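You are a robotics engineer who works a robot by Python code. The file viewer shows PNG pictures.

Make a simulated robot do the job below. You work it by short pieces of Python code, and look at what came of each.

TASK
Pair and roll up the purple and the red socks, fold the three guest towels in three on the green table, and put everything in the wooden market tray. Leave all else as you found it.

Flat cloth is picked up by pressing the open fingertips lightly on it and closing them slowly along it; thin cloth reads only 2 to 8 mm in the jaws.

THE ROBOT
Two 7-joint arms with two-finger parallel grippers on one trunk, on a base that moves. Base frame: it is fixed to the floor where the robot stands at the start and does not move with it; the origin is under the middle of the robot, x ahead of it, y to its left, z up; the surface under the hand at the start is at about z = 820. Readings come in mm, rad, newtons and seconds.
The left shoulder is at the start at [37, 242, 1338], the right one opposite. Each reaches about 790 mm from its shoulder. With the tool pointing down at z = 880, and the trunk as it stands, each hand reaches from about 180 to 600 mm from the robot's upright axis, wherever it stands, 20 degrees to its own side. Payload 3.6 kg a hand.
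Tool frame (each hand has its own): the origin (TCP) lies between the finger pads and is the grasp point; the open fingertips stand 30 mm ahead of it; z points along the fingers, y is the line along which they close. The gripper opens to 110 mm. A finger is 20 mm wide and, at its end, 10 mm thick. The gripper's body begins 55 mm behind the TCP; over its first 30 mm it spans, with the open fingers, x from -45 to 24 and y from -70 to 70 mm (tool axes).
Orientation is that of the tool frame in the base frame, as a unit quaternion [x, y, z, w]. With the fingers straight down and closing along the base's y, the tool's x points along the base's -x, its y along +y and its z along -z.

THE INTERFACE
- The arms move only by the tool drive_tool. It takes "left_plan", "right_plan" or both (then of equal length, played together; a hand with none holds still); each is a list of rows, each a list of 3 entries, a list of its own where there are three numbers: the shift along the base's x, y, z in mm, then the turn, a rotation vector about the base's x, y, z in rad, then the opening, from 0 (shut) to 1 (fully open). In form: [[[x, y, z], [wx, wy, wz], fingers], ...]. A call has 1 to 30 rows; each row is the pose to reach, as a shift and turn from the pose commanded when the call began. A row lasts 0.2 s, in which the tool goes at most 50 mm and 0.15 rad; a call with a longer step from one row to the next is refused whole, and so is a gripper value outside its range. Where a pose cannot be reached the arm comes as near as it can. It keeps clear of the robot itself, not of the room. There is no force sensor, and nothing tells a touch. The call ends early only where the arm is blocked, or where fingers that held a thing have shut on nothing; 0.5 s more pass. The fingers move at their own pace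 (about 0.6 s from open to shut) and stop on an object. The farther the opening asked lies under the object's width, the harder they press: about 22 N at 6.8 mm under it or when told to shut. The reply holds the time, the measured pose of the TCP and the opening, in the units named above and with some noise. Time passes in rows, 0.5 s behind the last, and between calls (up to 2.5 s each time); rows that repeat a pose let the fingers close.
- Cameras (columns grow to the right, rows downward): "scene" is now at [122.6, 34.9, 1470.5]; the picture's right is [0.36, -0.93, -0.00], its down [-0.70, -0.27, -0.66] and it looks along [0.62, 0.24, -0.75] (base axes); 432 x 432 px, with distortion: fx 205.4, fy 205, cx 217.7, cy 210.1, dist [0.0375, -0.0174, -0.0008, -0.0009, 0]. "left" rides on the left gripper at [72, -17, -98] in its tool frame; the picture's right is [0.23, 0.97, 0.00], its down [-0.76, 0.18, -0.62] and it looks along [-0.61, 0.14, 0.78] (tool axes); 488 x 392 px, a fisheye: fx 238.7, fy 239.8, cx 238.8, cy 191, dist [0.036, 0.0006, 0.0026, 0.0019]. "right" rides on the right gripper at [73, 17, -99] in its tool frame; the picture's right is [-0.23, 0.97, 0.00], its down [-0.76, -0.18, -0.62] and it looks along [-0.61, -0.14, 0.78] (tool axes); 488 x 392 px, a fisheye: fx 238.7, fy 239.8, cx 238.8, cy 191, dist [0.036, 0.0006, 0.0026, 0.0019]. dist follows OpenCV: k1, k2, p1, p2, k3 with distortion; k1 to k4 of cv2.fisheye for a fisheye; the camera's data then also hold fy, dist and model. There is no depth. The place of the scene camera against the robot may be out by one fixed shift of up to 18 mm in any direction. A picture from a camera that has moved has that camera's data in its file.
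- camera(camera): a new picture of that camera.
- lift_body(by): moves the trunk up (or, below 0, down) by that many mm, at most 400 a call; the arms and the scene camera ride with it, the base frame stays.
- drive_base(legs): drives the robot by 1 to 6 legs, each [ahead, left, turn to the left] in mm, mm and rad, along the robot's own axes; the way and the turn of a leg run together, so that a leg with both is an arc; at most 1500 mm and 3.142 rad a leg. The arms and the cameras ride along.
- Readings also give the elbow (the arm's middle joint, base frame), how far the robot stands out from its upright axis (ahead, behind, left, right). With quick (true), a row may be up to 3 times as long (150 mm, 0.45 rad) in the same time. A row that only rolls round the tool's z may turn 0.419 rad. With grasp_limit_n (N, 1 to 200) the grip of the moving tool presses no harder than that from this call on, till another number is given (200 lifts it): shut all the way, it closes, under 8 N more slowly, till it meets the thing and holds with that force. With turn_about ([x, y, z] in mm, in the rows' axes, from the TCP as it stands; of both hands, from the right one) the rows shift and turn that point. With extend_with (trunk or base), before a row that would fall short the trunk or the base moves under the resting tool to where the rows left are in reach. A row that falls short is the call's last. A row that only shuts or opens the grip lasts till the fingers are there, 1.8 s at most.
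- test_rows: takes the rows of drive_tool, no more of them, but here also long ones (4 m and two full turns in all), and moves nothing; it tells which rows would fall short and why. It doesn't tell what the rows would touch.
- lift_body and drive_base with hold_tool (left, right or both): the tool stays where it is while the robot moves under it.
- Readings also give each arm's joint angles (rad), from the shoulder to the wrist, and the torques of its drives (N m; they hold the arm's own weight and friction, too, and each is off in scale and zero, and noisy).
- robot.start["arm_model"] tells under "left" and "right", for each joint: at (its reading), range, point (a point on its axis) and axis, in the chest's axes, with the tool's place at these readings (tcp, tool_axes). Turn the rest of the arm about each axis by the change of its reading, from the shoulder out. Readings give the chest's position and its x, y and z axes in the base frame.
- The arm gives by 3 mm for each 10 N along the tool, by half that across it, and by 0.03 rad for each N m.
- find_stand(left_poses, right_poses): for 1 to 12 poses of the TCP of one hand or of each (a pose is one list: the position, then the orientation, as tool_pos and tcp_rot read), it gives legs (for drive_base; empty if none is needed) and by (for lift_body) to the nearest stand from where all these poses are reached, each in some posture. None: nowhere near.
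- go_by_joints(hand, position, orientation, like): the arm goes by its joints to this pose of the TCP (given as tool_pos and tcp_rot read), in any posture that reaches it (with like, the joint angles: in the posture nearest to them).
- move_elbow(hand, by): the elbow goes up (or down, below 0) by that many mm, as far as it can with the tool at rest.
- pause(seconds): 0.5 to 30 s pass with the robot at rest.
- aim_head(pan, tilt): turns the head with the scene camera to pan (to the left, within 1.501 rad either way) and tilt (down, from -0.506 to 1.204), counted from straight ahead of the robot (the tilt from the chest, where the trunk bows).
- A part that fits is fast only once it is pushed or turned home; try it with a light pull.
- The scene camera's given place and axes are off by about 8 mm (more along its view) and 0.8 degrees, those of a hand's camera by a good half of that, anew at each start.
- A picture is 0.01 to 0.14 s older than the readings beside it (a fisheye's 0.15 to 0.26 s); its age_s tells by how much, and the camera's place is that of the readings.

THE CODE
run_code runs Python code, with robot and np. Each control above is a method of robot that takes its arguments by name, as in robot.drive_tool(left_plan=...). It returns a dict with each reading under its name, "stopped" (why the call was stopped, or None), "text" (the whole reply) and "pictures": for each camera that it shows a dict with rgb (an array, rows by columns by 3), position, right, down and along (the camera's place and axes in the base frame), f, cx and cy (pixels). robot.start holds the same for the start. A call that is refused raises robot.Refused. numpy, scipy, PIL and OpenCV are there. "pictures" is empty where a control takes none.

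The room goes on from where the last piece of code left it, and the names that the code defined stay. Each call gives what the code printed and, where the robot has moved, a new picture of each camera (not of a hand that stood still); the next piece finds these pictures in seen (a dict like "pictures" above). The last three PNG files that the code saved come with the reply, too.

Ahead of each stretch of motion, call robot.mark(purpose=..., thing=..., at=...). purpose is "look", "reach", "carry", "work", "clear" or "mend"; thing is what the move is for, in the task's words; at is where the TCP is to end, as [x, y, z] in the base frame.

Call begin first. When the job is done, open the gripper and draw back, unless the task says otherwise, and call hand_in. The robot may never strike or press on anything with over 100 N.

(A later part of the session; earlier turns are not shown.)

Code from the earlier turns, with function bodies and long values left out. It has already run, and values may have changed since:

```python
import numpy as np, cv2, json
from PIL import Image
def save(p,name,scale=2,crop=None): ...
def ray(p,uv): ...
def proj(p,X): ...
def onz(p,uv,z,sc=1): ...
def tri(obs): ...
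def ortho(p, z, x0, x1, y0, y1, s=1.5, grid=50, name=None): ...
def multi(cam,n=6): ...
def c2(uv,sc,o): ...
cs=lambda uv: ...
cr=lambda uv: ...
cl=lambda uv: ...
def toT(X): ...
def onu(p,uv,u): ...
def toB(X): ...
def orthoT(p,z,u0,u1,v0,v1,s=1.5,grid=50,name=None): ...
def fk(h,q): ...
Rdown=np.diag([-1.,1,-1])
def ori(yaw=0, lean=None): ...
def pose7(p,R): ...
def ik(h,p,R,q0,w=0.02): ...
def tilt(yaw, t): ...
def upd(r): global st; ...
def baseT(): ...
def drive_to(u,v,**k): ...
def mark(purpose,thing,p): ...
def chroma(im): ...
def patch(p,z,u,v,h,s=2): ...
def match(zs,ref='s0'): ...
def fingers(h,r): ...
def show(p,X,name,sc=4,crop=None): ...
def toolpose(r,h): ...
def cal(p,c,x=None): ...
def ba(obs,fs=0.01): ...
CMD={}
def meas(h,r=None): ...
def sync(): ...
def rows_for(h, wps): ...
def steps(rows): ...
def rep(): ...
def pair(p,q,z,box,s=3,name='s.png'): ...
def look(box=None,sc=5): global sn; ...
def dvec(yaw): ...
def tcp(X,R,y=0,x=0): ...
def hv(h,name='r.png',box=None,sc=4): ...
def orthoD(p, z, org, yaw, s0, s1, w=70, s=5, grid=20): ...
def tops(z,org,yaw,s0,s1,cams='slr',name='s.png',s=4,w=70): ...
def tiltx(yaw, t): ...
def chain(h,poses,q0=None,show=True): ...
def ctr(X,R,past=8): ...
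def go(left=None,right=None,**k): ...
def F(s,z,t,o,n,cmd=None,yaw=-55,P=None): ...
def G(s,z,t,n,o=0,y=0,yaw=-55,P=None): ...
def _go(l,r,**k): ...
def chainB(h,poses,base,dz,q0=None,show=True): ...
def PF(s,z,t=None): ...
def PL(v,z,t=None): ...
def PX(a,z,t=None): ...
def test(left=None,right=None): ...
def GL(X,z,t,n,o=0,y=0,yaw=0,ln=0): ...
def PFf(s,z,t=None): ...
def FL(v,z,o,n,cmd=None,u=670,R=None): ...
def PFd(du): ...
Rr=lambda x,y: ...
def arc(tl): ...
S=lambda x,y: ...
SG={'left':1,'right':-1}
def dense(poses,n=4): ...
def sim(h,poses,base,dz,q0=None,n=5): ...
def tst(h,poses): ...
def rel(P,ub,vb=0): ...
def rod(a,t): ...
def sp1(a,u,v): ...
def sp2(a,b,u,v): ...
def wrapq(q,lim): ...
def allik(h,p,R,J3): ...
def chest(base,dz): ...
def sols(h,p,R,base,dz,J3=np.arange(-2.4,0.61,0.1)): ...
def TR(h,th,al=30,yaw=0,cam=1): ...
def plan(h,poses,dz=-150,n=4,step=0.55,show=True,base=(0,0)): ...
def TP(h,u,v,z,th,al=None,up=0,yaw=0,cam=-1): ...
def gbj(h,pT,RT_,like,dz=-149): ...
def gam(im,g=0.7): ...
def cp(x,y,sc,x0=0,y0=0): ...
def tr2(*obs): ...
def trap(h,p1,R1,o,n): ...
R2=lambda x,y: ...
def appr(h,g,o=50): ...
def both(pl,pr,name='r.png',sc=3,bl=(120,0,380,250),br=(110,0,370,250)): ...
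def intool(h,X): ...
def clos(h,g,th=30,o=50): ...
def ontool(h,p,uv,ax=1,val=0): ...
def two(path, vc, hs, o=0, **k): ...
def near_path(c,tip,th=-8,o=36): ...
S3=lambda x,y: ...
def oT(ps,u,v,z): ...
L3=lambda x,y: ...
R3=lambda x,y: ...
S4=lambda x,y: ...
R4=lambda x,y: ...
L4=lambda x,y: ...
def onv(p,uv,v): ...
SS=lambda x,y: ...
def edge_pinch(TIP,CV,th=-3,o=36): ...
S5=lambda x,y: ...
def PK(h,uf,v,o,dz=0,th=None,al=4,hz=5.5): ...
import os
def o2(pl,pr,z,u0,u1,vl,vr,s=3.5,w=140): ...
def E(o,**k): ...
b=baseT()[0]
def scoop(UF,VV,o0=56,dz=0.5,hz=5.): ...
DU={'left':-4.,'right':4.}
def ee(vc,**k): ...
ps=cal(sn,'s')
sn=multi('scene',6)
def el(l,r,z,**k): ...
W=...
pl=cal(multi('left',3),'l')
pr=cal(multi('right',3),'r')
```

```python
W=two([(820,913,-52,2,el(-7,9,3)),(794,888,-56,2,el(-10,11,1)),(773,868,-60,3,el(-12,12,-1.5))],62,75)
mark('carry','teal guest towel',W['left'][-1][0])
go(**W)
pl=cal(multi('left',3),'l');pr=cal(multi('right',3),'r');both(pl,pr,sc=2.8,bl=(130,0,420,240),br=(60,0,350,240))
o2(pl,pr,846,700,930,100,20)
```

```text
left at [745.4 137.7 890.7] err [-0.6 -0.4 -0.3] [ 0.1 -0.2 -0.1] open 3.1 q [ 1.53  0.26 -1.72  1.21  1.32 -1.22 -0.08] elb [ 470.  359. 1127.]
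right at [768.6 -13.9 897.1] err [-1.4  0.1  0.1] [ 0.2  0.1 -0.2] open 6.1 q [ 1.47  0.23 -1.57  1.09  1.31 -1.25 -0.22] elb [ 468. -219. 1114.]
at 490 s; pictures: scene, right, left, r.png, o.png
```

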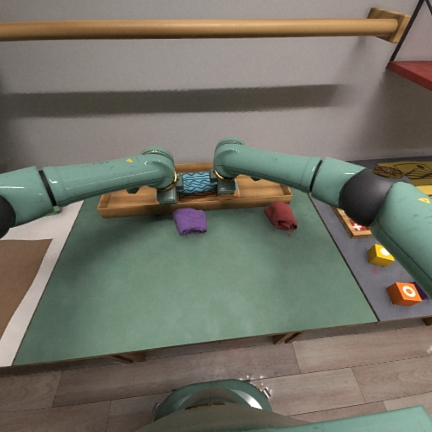

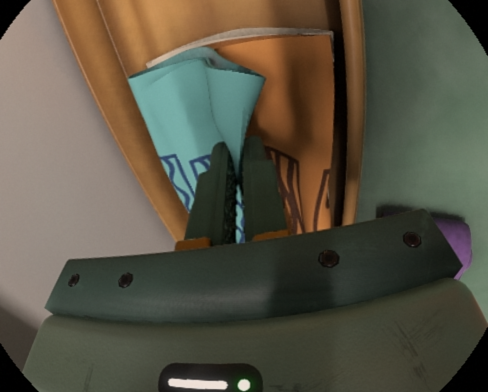

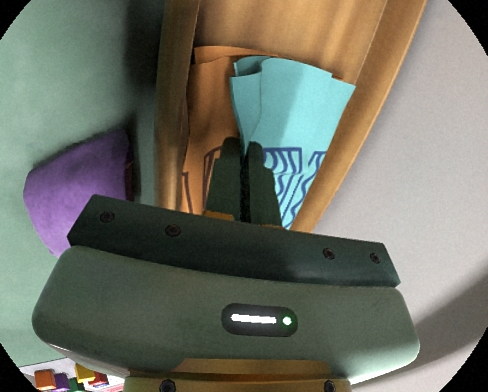

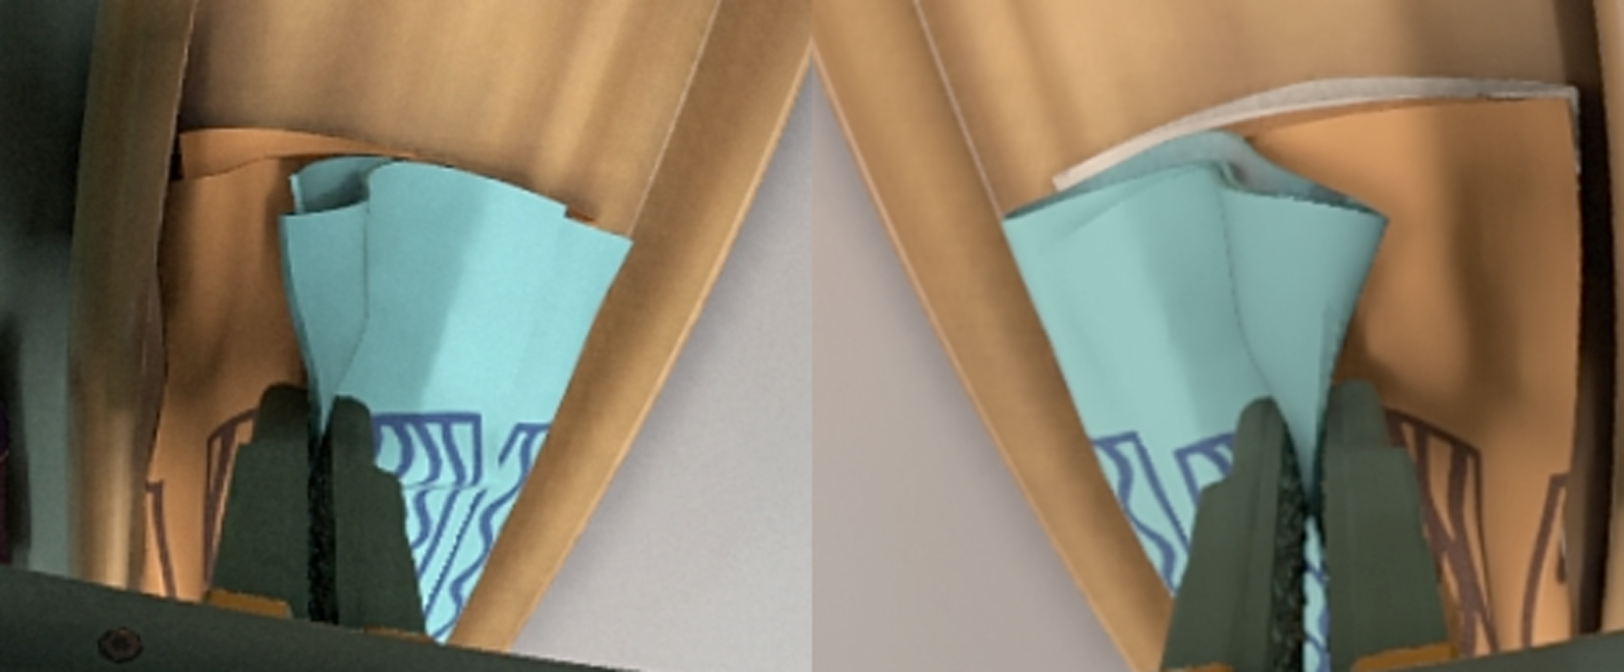

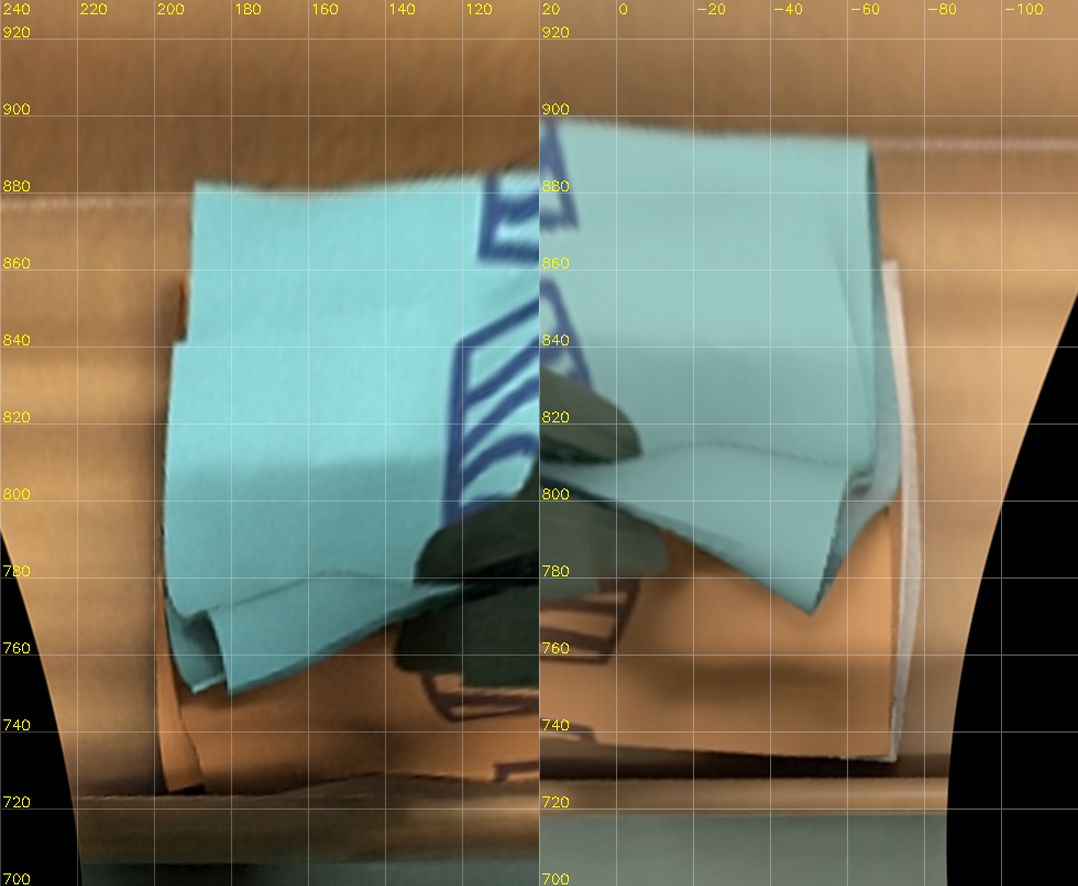

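```python
W=two([(769,868,-61,2,el(-12,10,-1.5,o=18)),(762,885,-63,2,el(-11,8,-1,o=24)),(738,915,-66,2,el(-8,6,0,o=34)),(700,950,-69,3,el(-3,3,0,o=44))],62,76)
mark('clear','teal guest towel',W['left'][-1][0])
go(**W)
pl=cal(multi('left',5),'l');pr=cal(multi('right',5),'r');both(pl,pr,sc=3.4,bl=(180,10,400,240),br=(80,10,300,240))
o2(pl,pr,848,700,930,70,50,w=160)
```

```text
left at [686.1 139.3 976.7] err [-0.1  0.3  0.2] [ 0.2  0.  -0.3] open 44.1 q [ 1.71  0.36 -1.67  1.49  1.7  -1.54  0.06] elb [ 468.  392. 1183.]
right at [691.5 -16.  980.2] err [-0.8 -0.9  0.7] [-0.1  0.  -0.2] open 44.2 q [ 1.65  0.39 -1.57  1.49  1.67 -1.61  0.05] elb [ 466. -266. 1168.]
at 492 s; pictures: scene, right, left, r.png, o.png
```

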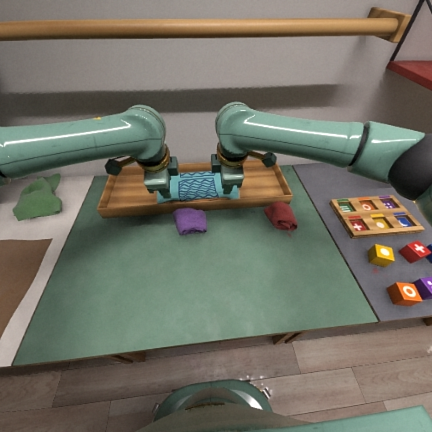

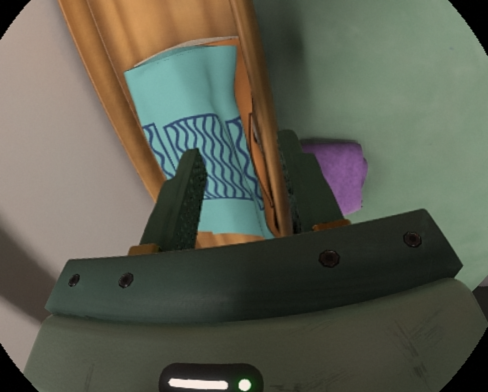

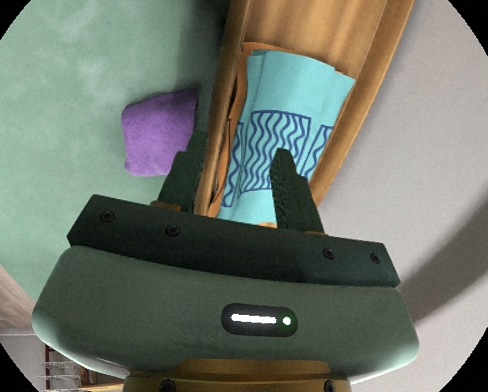

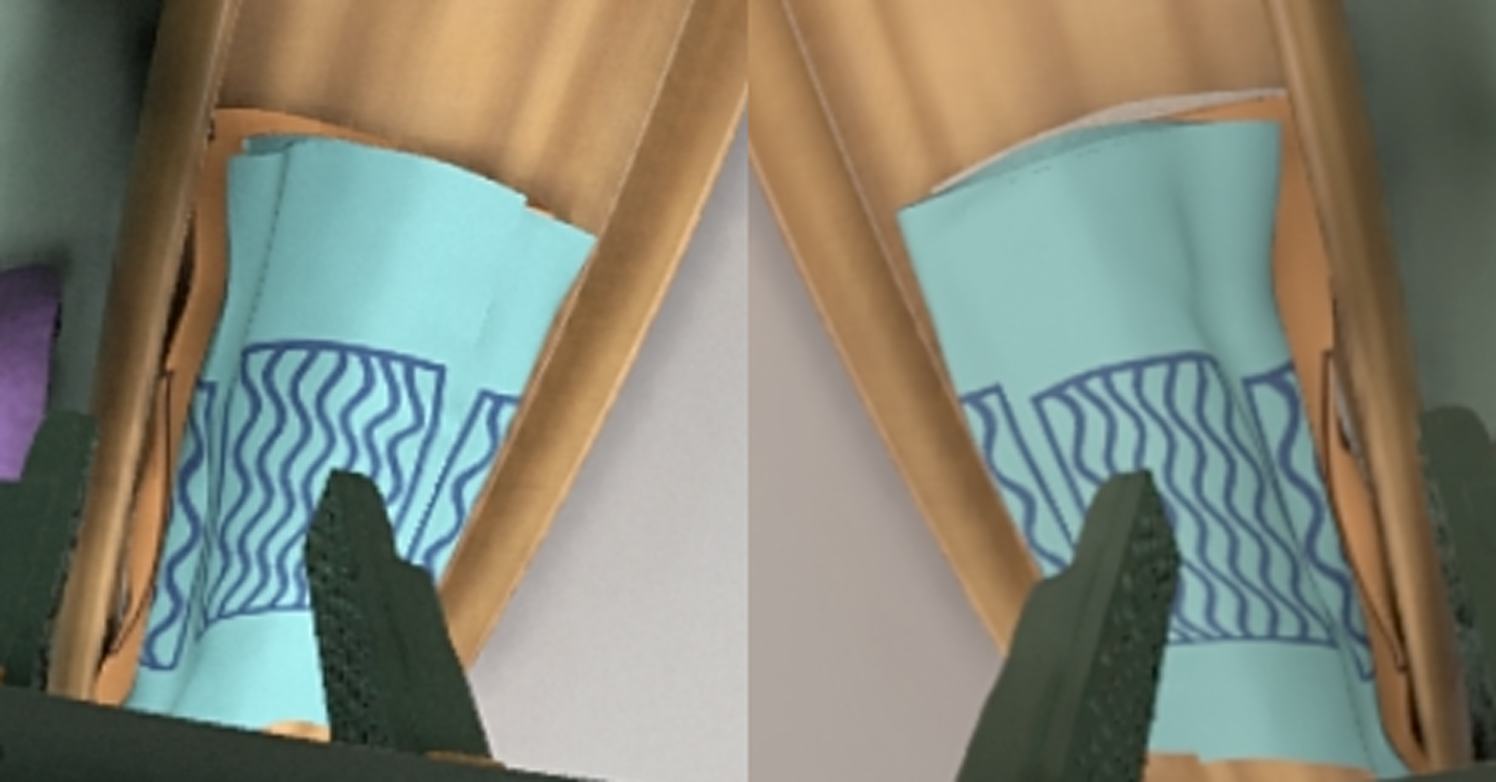

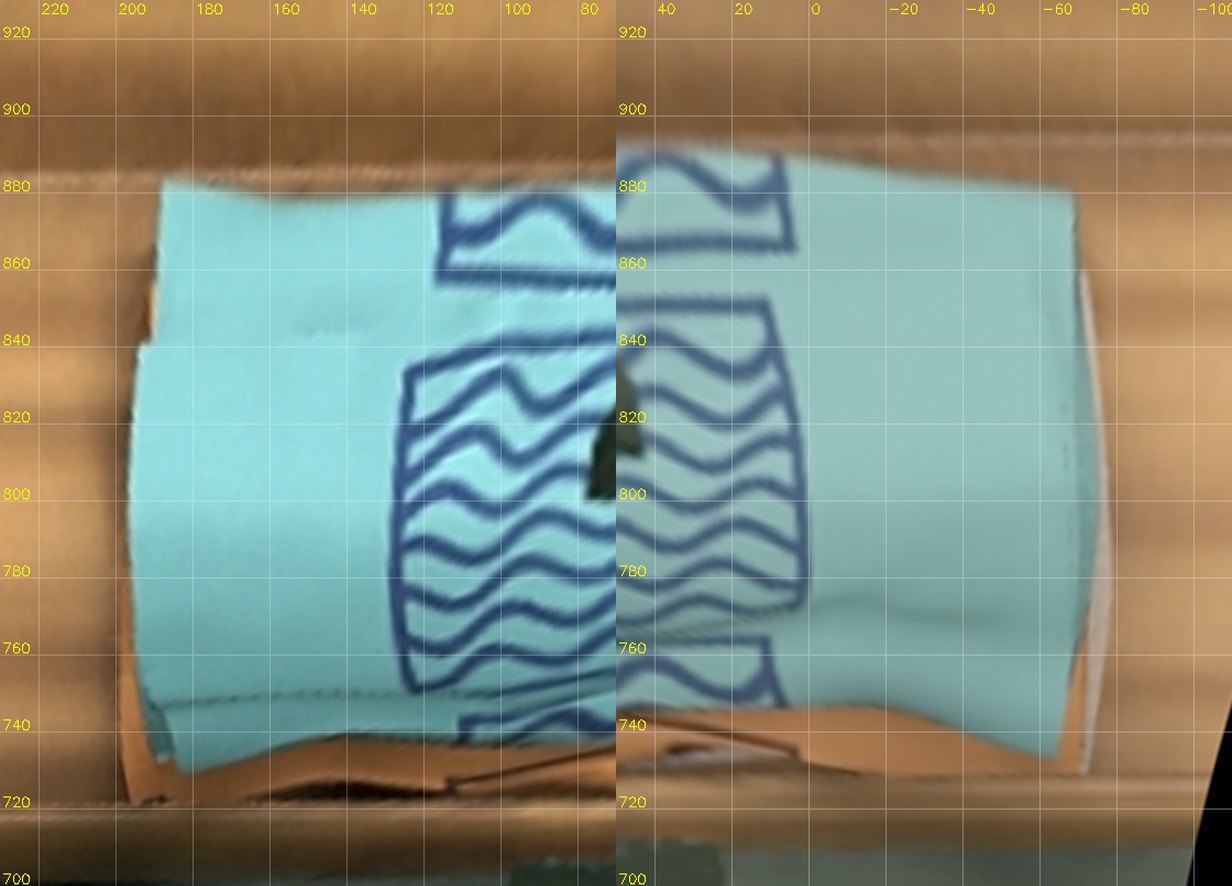

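```python
print(Rdown.round(2))
RR=ori(0,(0,-30,0));print(RR.round(2))
ps=cal(multi('scene',6),'s');orthoT(ps,842,560,760,-280,190,2.6,20,'s.png')
PR={'left':np.array([655,93,822.]),'right':np.array([660,-192,825.])}
PP={'left':np.array([812,280,835.]),'right':np.array([818,-160,838.])}
for h in SG:
    P=[CMD[h]]+[(tcp(X,RR),RR) for X in(PR[h]+[-15,0,70],PR[h],PR[h]+[0,0,90],PP[h]+[0,0,80],PP[h])]
    plan(h,P,base=b,n=6)
test(**{h:[(tcp(X,RR),RR,110,1) for X in(PR[h]+[-15,0,70],PR[h],PR[h]+[0,0,90],PP[h]+[0,0,80],PP[h])] for h in SG})
```

```text
[[-1.  0.  0.]
 [ 0.  1.  0.]
 [ 0.  0. -1.]]
[[-0.87  0.    0.5 ]
 [ 0.    1.    0.  ]
 [-0.5   0.   -0.87]]
left cost 0.94 min margin 0.57
   [686. 139. 976.] [ 1.26  0.26 -1.    1.5   1.49 -2.1   0.09] [ 452.  365. 1064.] 0.66
   [625.  93. 918.] [ 0.96  0.16 -1.    1.74  1.1  -2.18  1.8 ] [407. 336. 984.] 0.57
   [640.  93. 848.] [ 0.93  0.18 -1.1   1.57  0.9  -1.85  1.65] [399. 340. 975.] 0.58
   [640.  93. 938.] [ 1.11  0.21 -1.1   1.7   1.22 -2.12  1.85] [ 433.  347. 1020.] 0.61
   [797. 280. 941.] [ 1.33  0.43 -1.1   1.12  1.26 -1.47  1.04] [ 447.  416. 1088.] 0.83
   [797. 280. 861.] [ 1.22  0.37 -1.1   0.98  1.11 -1.26  0.94] [ 439.  398. 1054.] 0.77
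right cost 0.76 min margin 0.75
   [692. -15. 979.] [ 1.4   0.34 -1.2   1.49  1.57 -1.92  0.06] [ 461. -254. 1102.] 0.75
   [ 630. -192.  921.] [ 1.15  0.95 -1.2   1.98  1.26 -1.56  1.47] [ 347. -412. 1086.] 1.3
   [ 645. -192.  851.] [ 1.02  0.87 -1.2   1.81  1.07 -1.39  1.37] [ 347. -395. 1051.] 1.27
   [ 645. -192.  941.] [ 1.22  0.93 -1.2   1.93  1.32 -1.59  1.45] [ 358. -408. 1095.] 1.28
   [ 803. -160.  944.] [ 1.39  0.46 -1.2   1.08  1.32 -1.4   1.01] [ 449. -289. 1103.] 0.86
   [ 803. -160.  864.] [ 1.27  0.4  -1.2   0.94  1.19 -1.2   0.91] [ 443. -271. 1068.] 0.8
every row is in reach
at 492 s; pictures: scene, s.png
```

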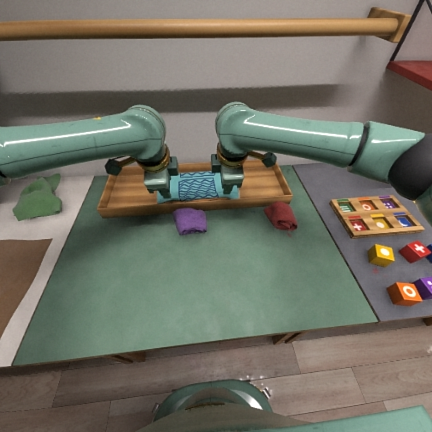

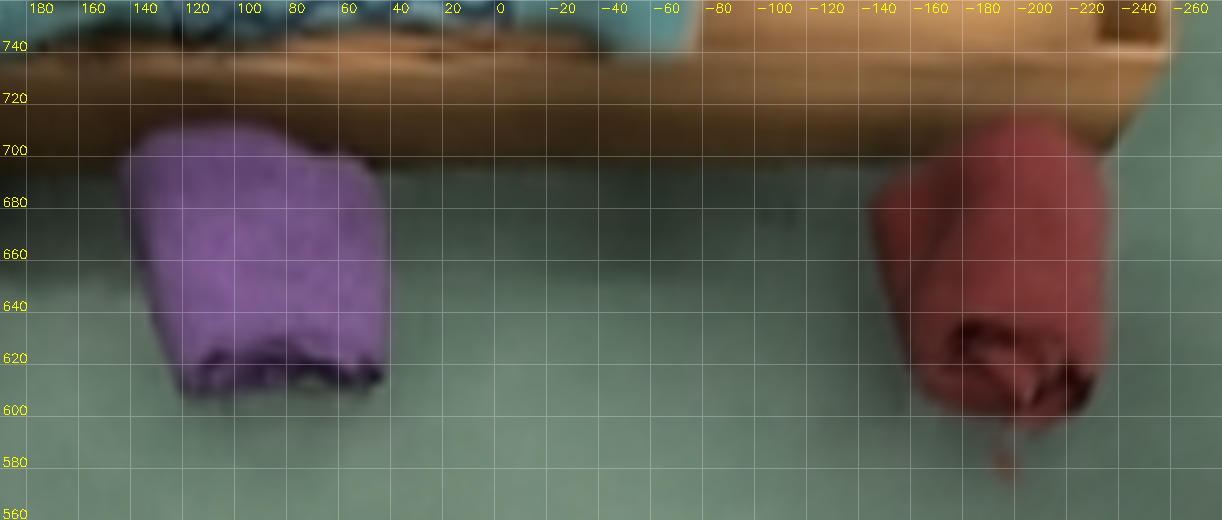

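```python
HV={'left':[635,88,892],'right':[638,-190,895]}
W={h:trap(h,tcp(HV[h],RR),RR,110,14) for h in SG}
test(**W)
mark('reach','purple and red sock rolls',W['left'][-1][0])
go(**W)
pl=cal(multi('left',5),'l');pr=cal(multi('right',5),'r')
save(gam(pl['rgb'][20:260,70:430],0.75),'l.png',4);save(gam(pr['rgb'][20:260,50:410],0.65),'r.png',4)
look((100,120,320,260),6)
```

```text
every row is in reach
left at [619.7  87.9 917.7] err [-0.3 -0.1 -0.3] [ 0.  -0.1  0.2] open 110.0 q [ 1.62  0.27 -1.79  1.74  1.37 -1.6   2.09] elb [ 473.  363. 1151.]
right at [ 623.  -190.7  921.8] err [-0.  -0.7  0.8] [ 0.1  0.1 -0.3] open 110.0 q [ 1.41  0.99 -1.53  2.    1.25 -1.42  1.55] elb [ 354. -419. 1129.]
at 496 s; pictures: scene, right, left, l.png, r.png, s.png
```

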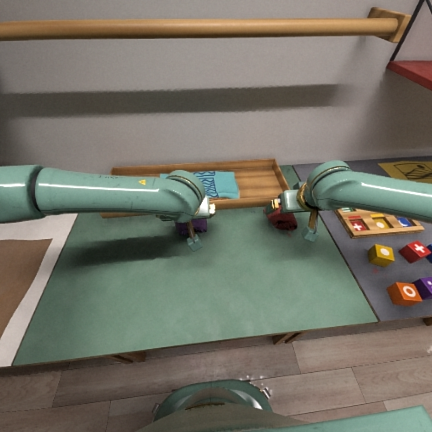

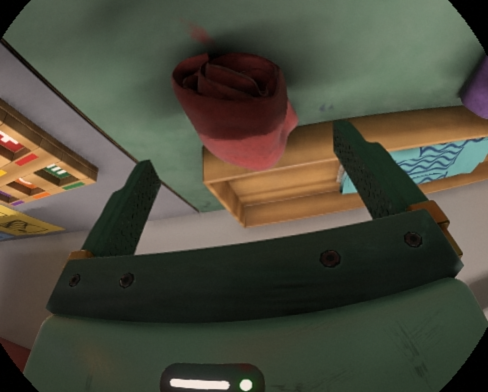

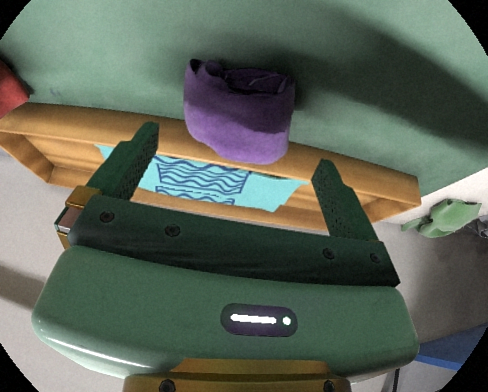

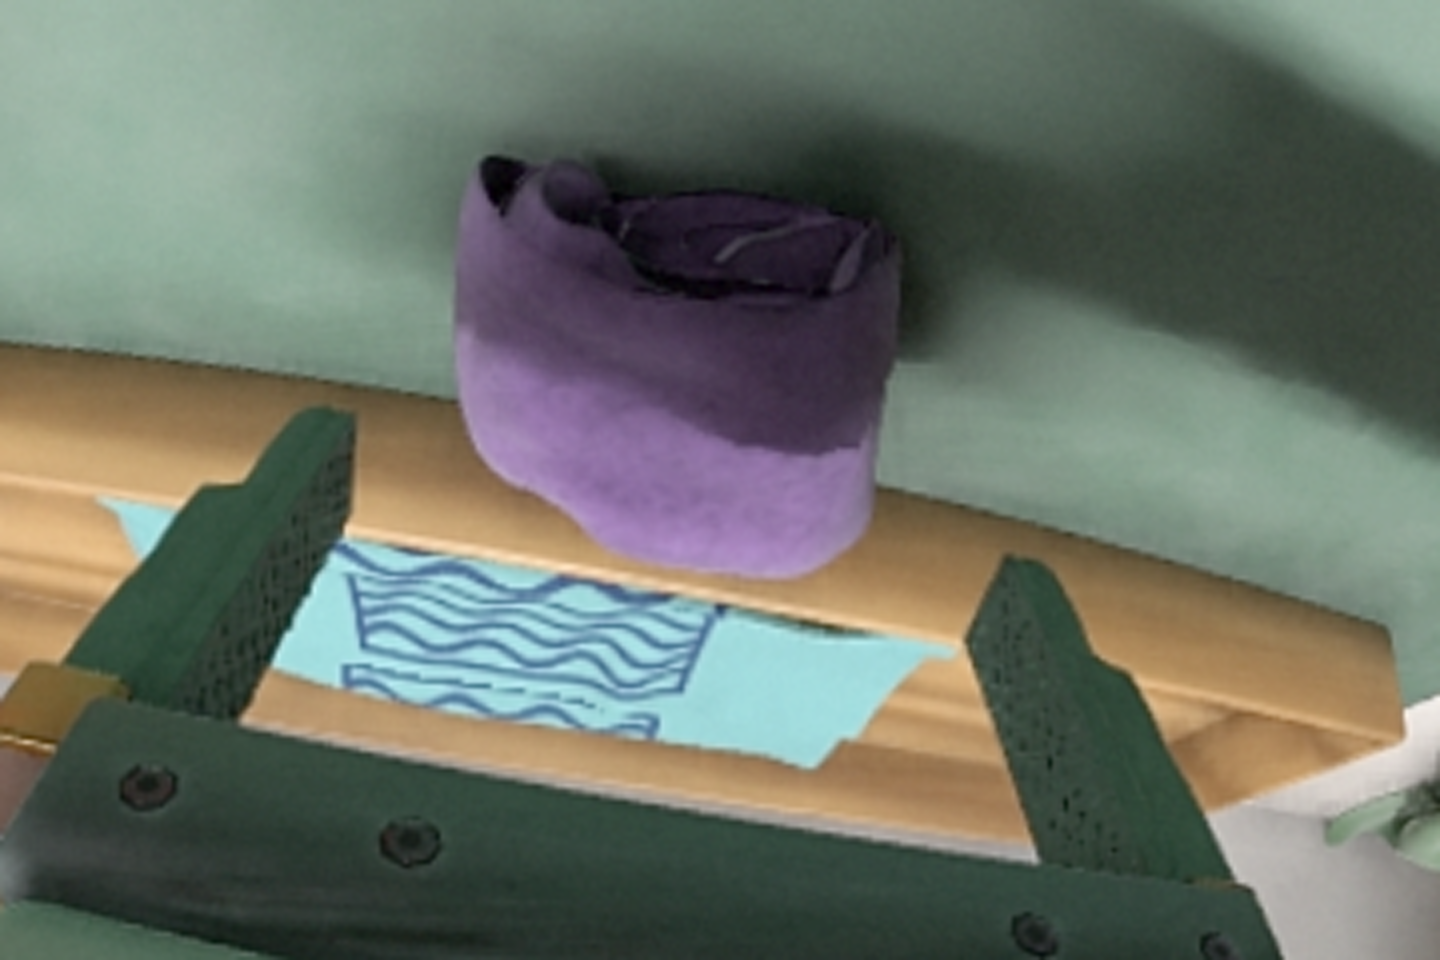

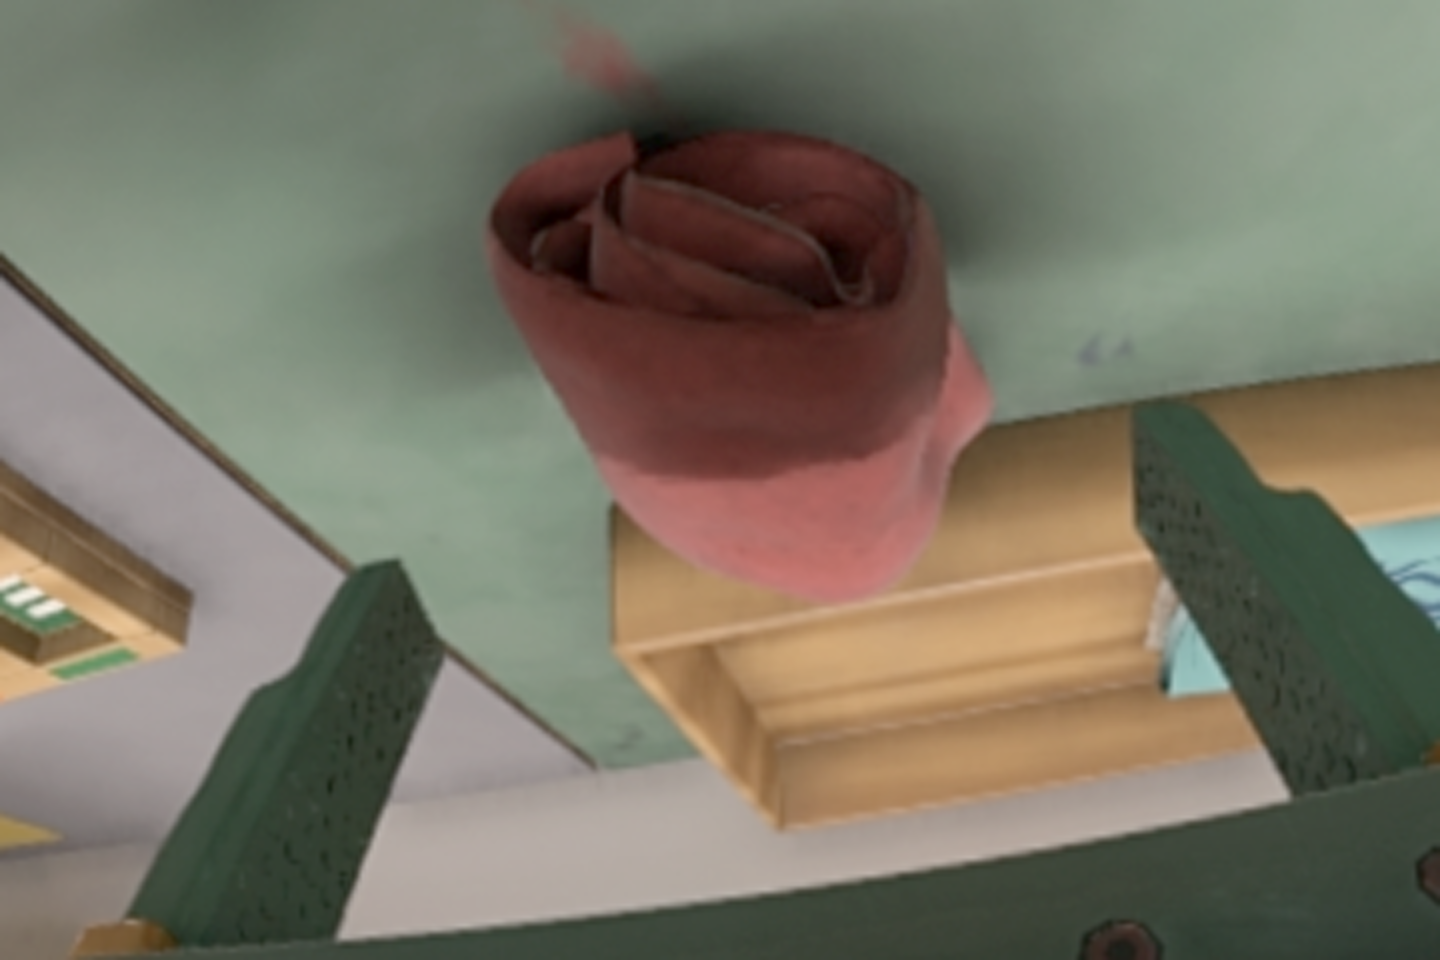

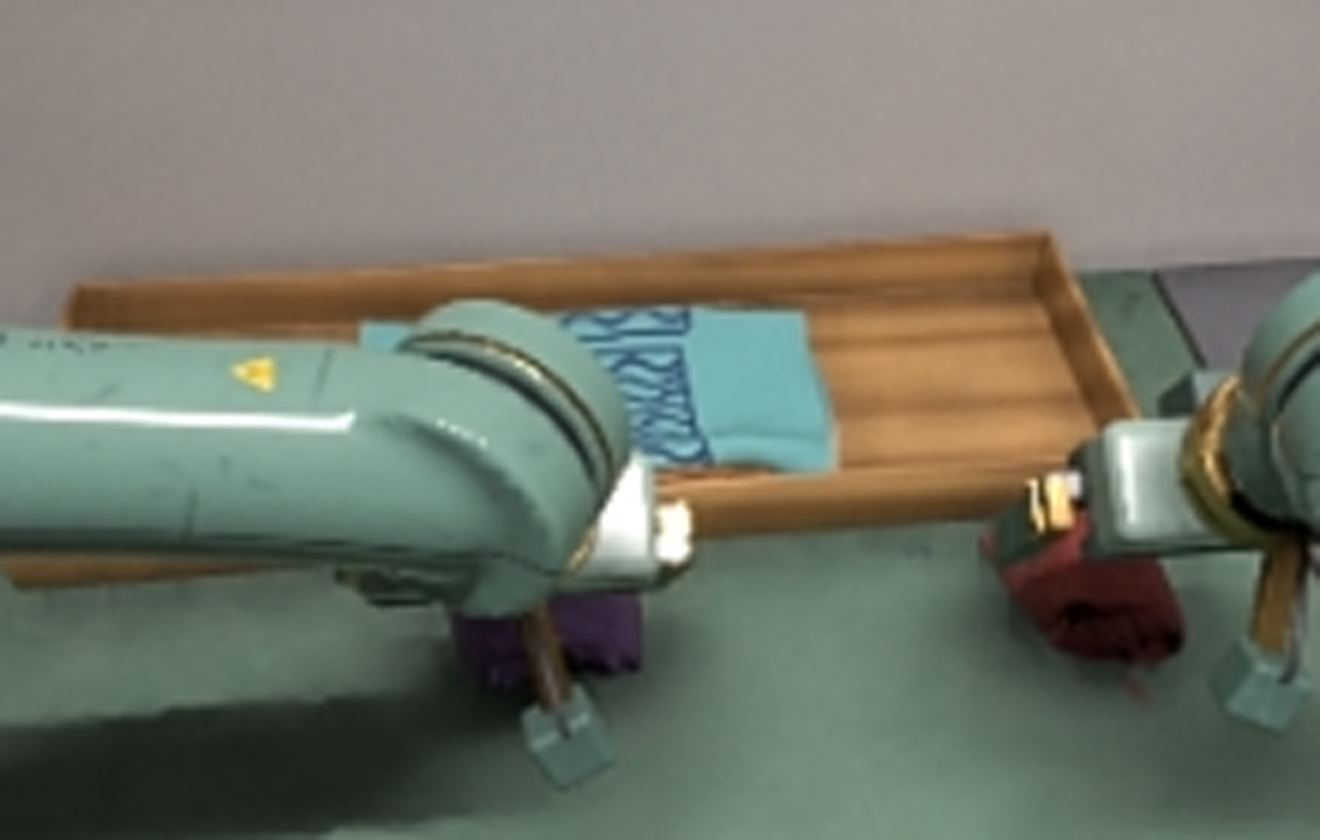

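```python
pl=cal(multi('left',12),'l');pr=cal(multi('right',12),'r')
save(gam(pl['rgb'][45:125,170:310][::-1,::-1],0.5),'l.png',10);save(gam(pr['rgb'][40:125,160:305][::-1,::-1],0.5),'r.png',10)
orthoT(pl,838,580,740,20,160,5,10,'a.png');orthoT(pr,842,580,740,-260,-120,5,10,'b.png')
A=np.array(Image.open('a.png'))[...,:3];B=np.array(Image.open('b.png'))[...,:3]
save(np.hstack([gam(A),gam(B)]),'o.png',1.1);os.remove('a.png');os.remove('b.png')
```

```text
at 496 s; pictures: l.png, r.png, o.png
```

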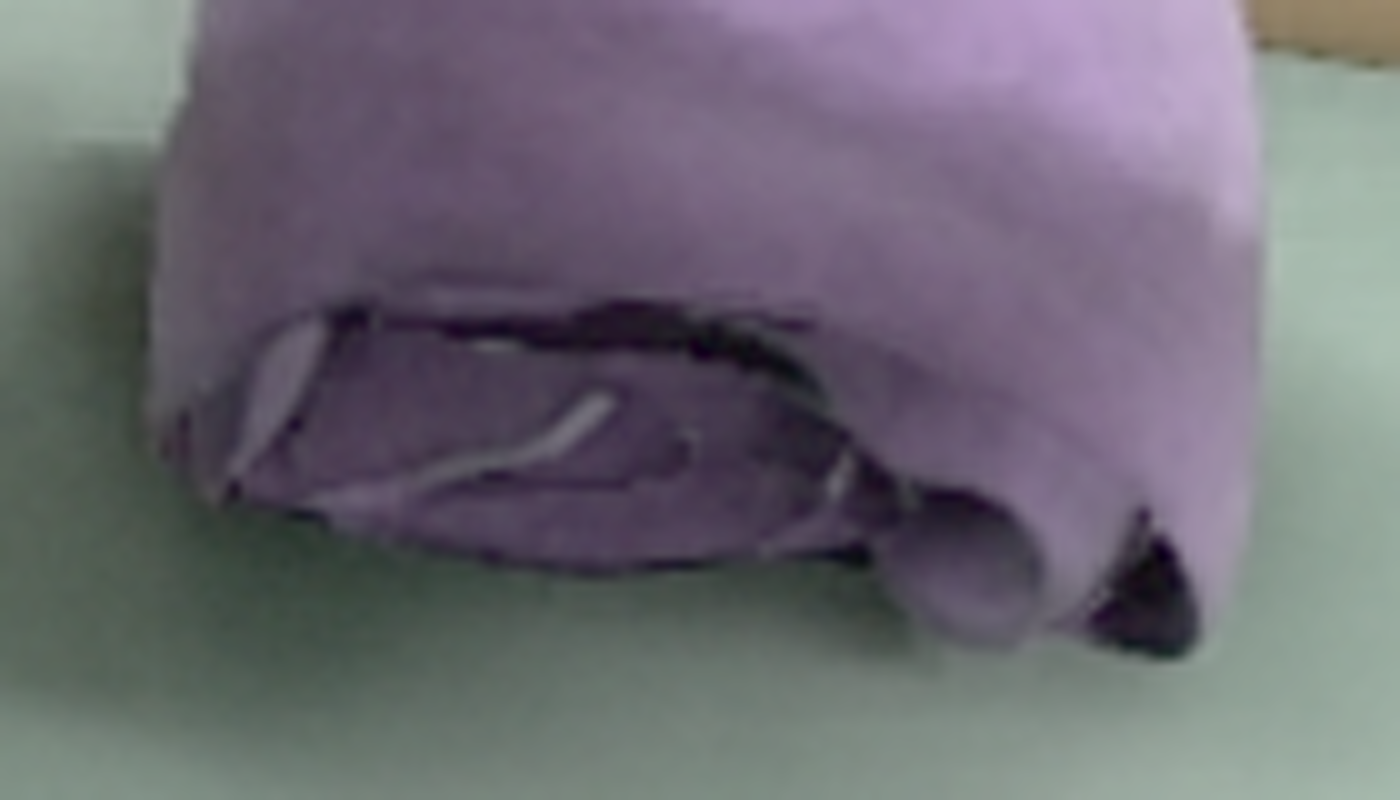

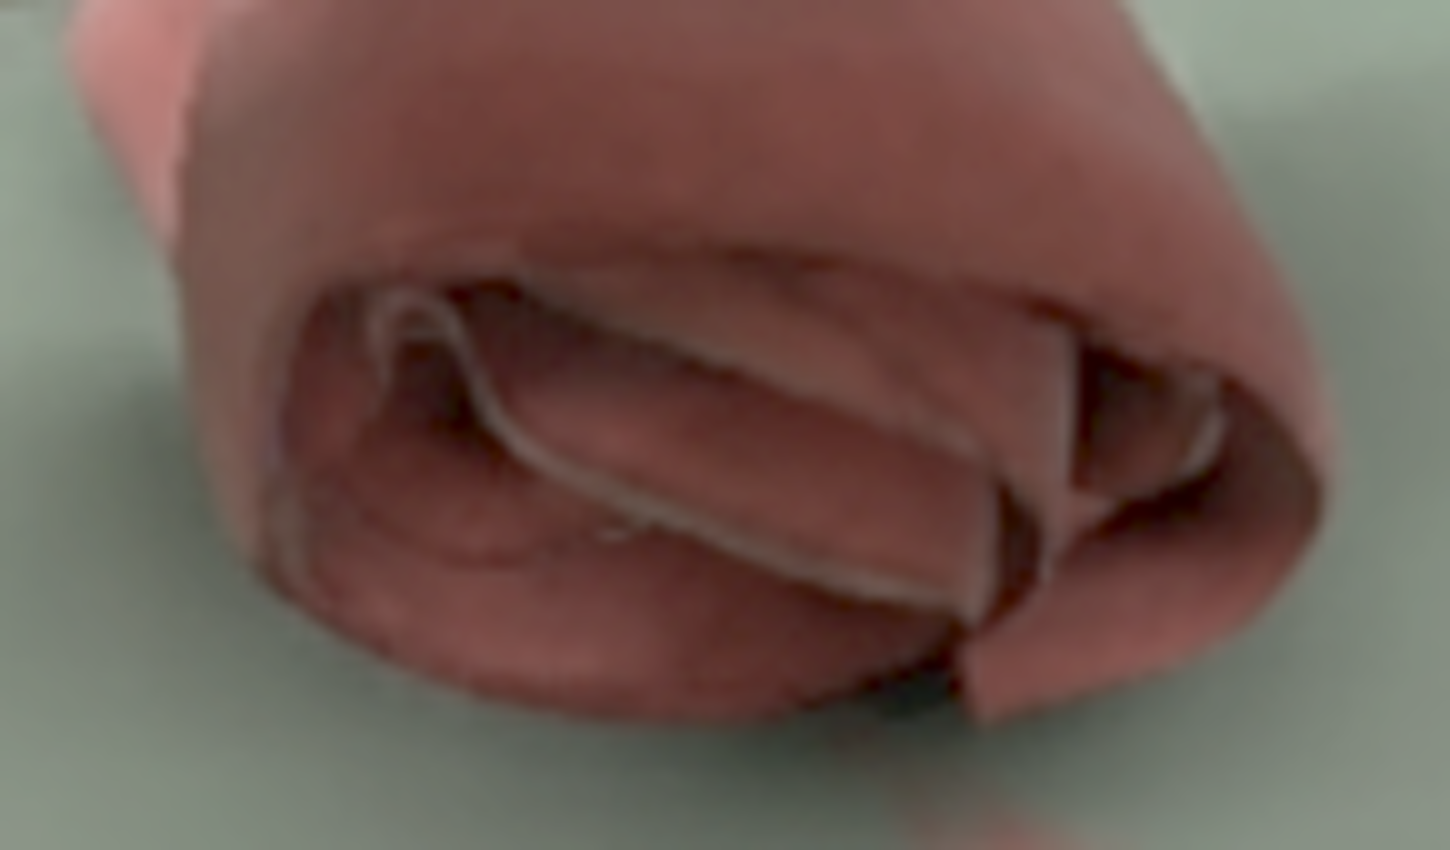

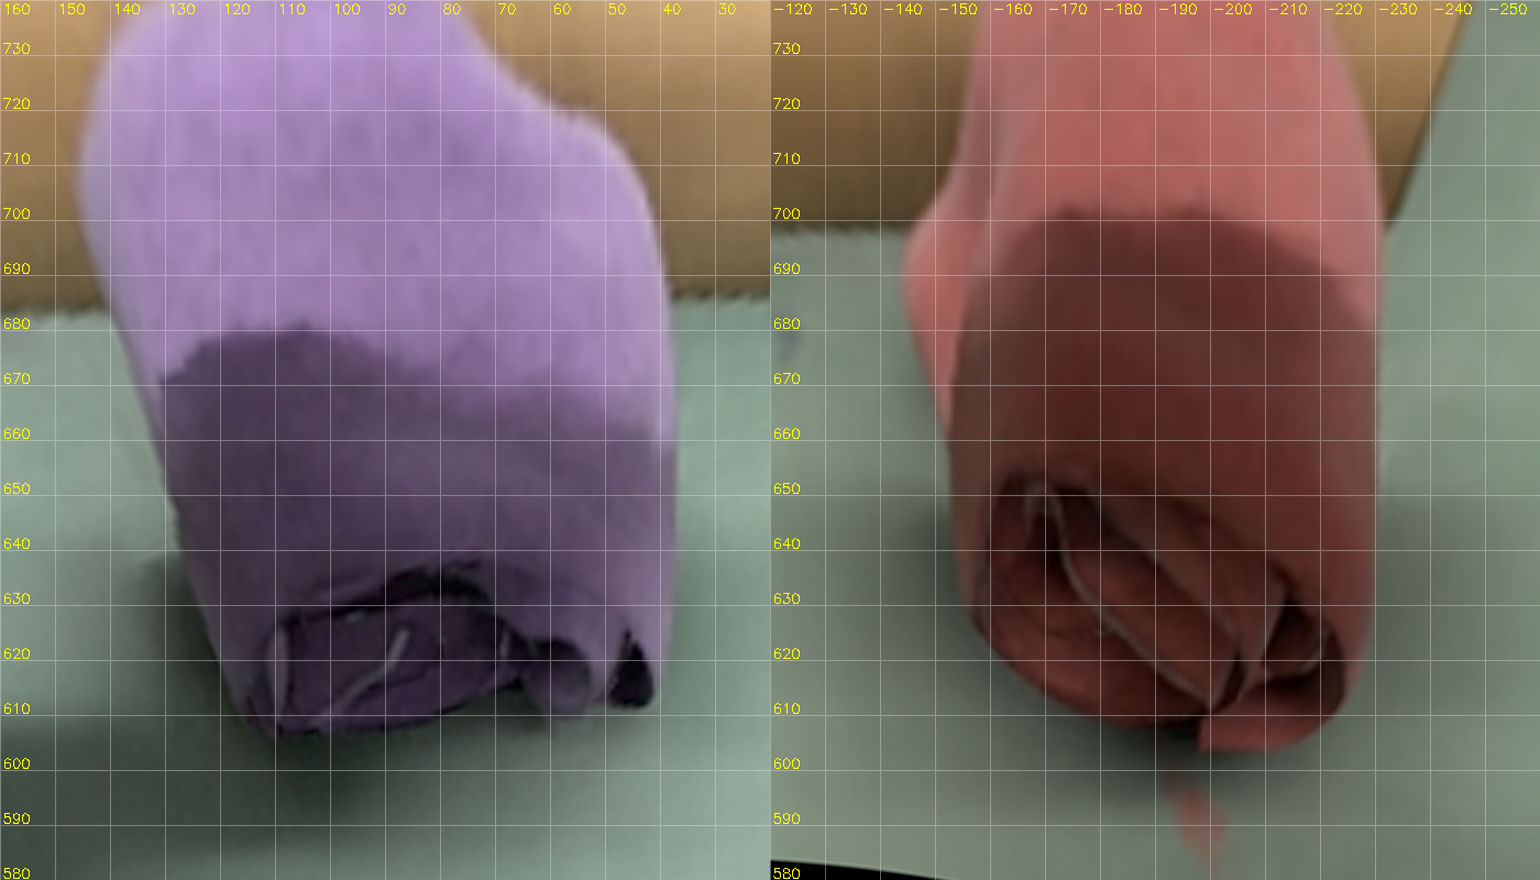

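```python
GP={'left':np.array([668,86.5,829.5]),'right':np.array([669,-192,833.])};GO={'left':54,'right':46}
W={h:[(tcp(GP[h]+[-12,0,25],RR),RR,110,3),(tcp(GP[h],RR),RR,110,3)] for h in SG}
for h in SG: W[h].append((tcp(GP[h],RR),RR,GO[h],7))
mark('reach','purple and red sock rolls',W['left'][-1][0])
go(**W)
def ends(sc=4.5):
    global pl,pr
    pl=cal(multi('left',6),'l');pr=cal(multi('right',6),'r')
    save(np.hstack([gam(pl['rgb'][40:240,150:340][::-1,::-1],0.55),gam(pr['rgb'][40:240,140:330][::-1,::-1],0.5)]),'r.png',sc)
ends()
```

```text
left at [652.4  86.  855.7] err [-0.6 -0.5  0.2] [0.2 0.1 0.1] open 54.4 q [ 1.48  0.21 -1.8   1.5   1.22 -1.43  1.94] elb [ 468.  346. 1110.]
right at [ 653.4 -192.7  859.9] err [-0.6 -0.7  0.9] [ 0.  -0.2 -0.3] open 43.4 q [ 1.32  0.89 -1.57  1.78  1.11 -1.23  1.46] elb [ 369. -399. 1103.]
at 501 s; pictures: scene, right, left, r.png
```

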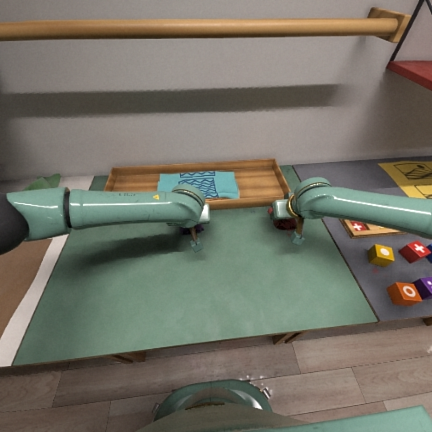

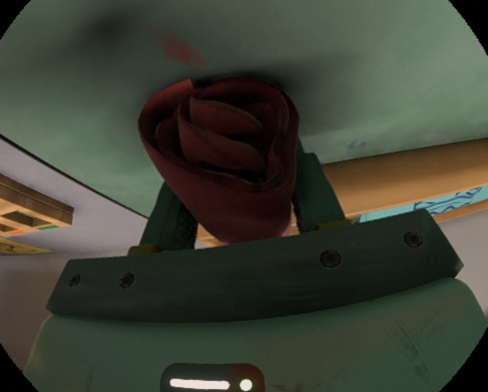

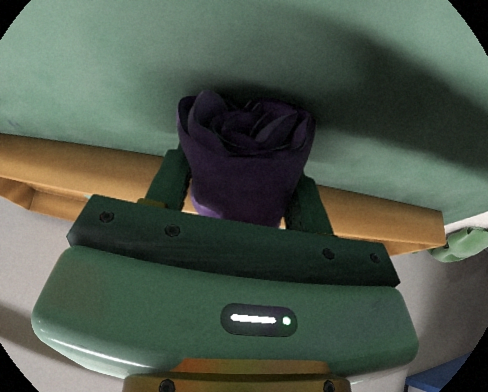

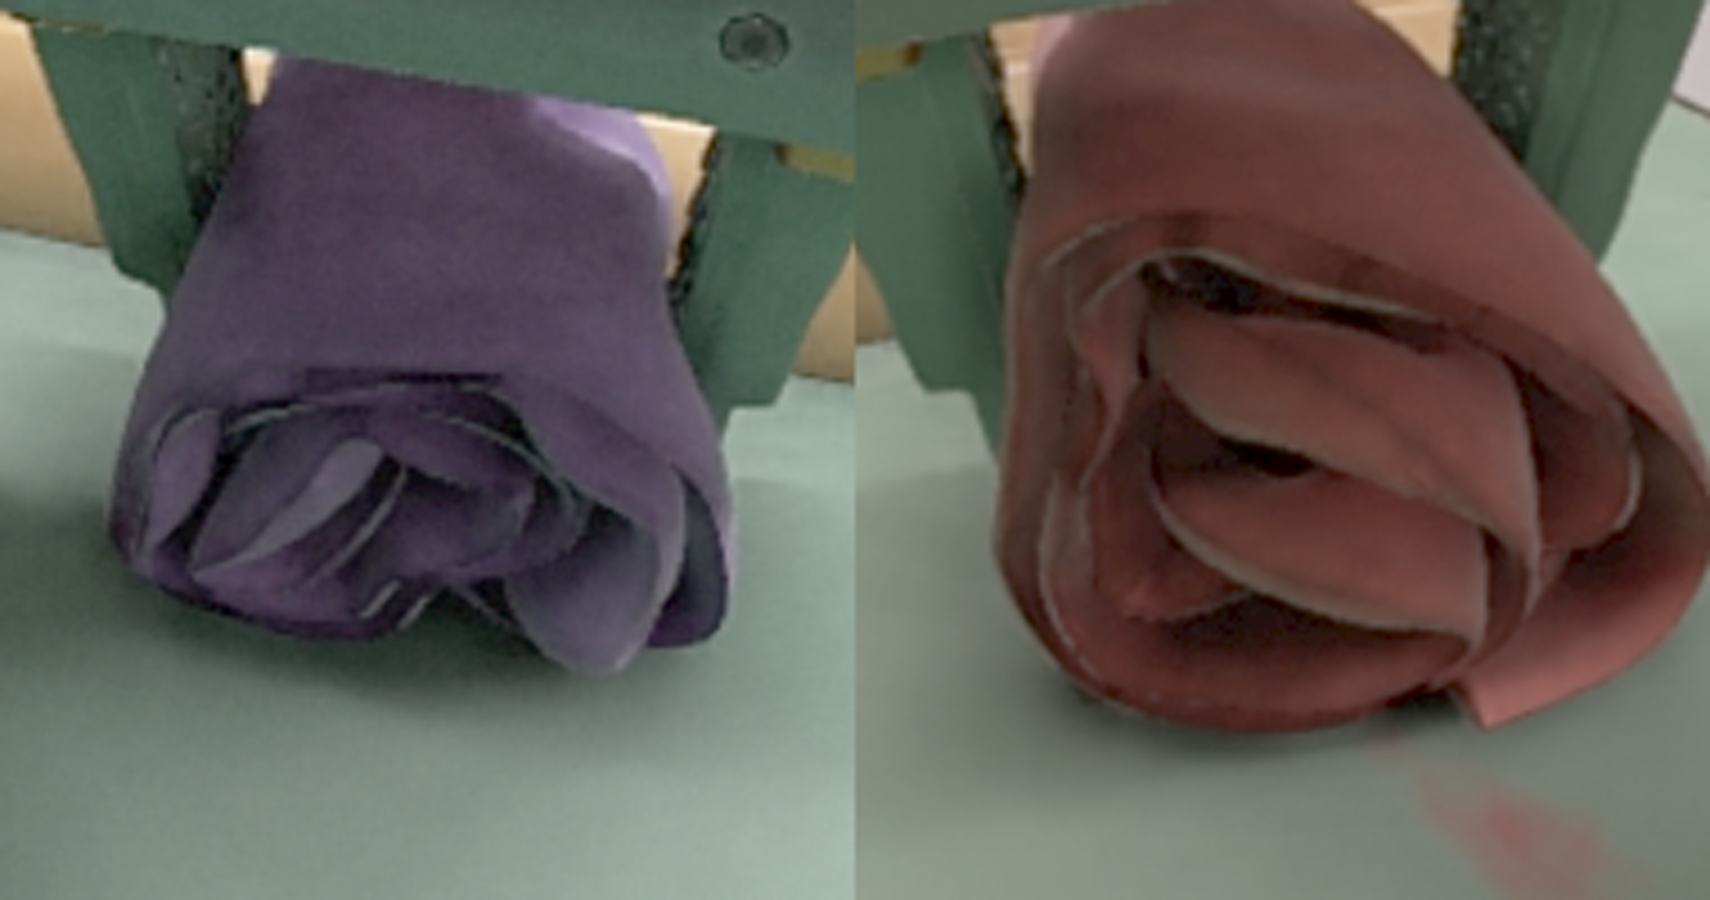

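```python
GO={'left':38,'right':32}
W={h:[(tcp(GP[h],RR),RR,GO[h],3),(tcp(GP[h]+[-1,0,6],RR),RR,GO[h],2),(tcp(GP[h]+[-3,0,28],RR),RR,GO[h],3)] for h in SG}
mark('carry','purple and red sock rolls',W['left'][-1][0])
go(**W);ends()
```

```text
left at [650.2  86.  883.3] err [ 0.2 -0.5 -0.2] [0.3 0.2 0. ] open 36.1 q [ 1.53  0.23 -1.78  1.55  1.28 -1.49  1.95] elb [ 470.  352. 1125.]
right at [ 650.3 -192.6  887.4] err [-0.7 -0.6  0.4] [ 0.2 -0.1 -0.3] open 30.8 q [ 1.36  0.92 -1.54  1.84  1.18 -1.3   1.47] elb [ 367. -404. 1114.]
at 510 s; pictures: scene, right, left, r.png
```

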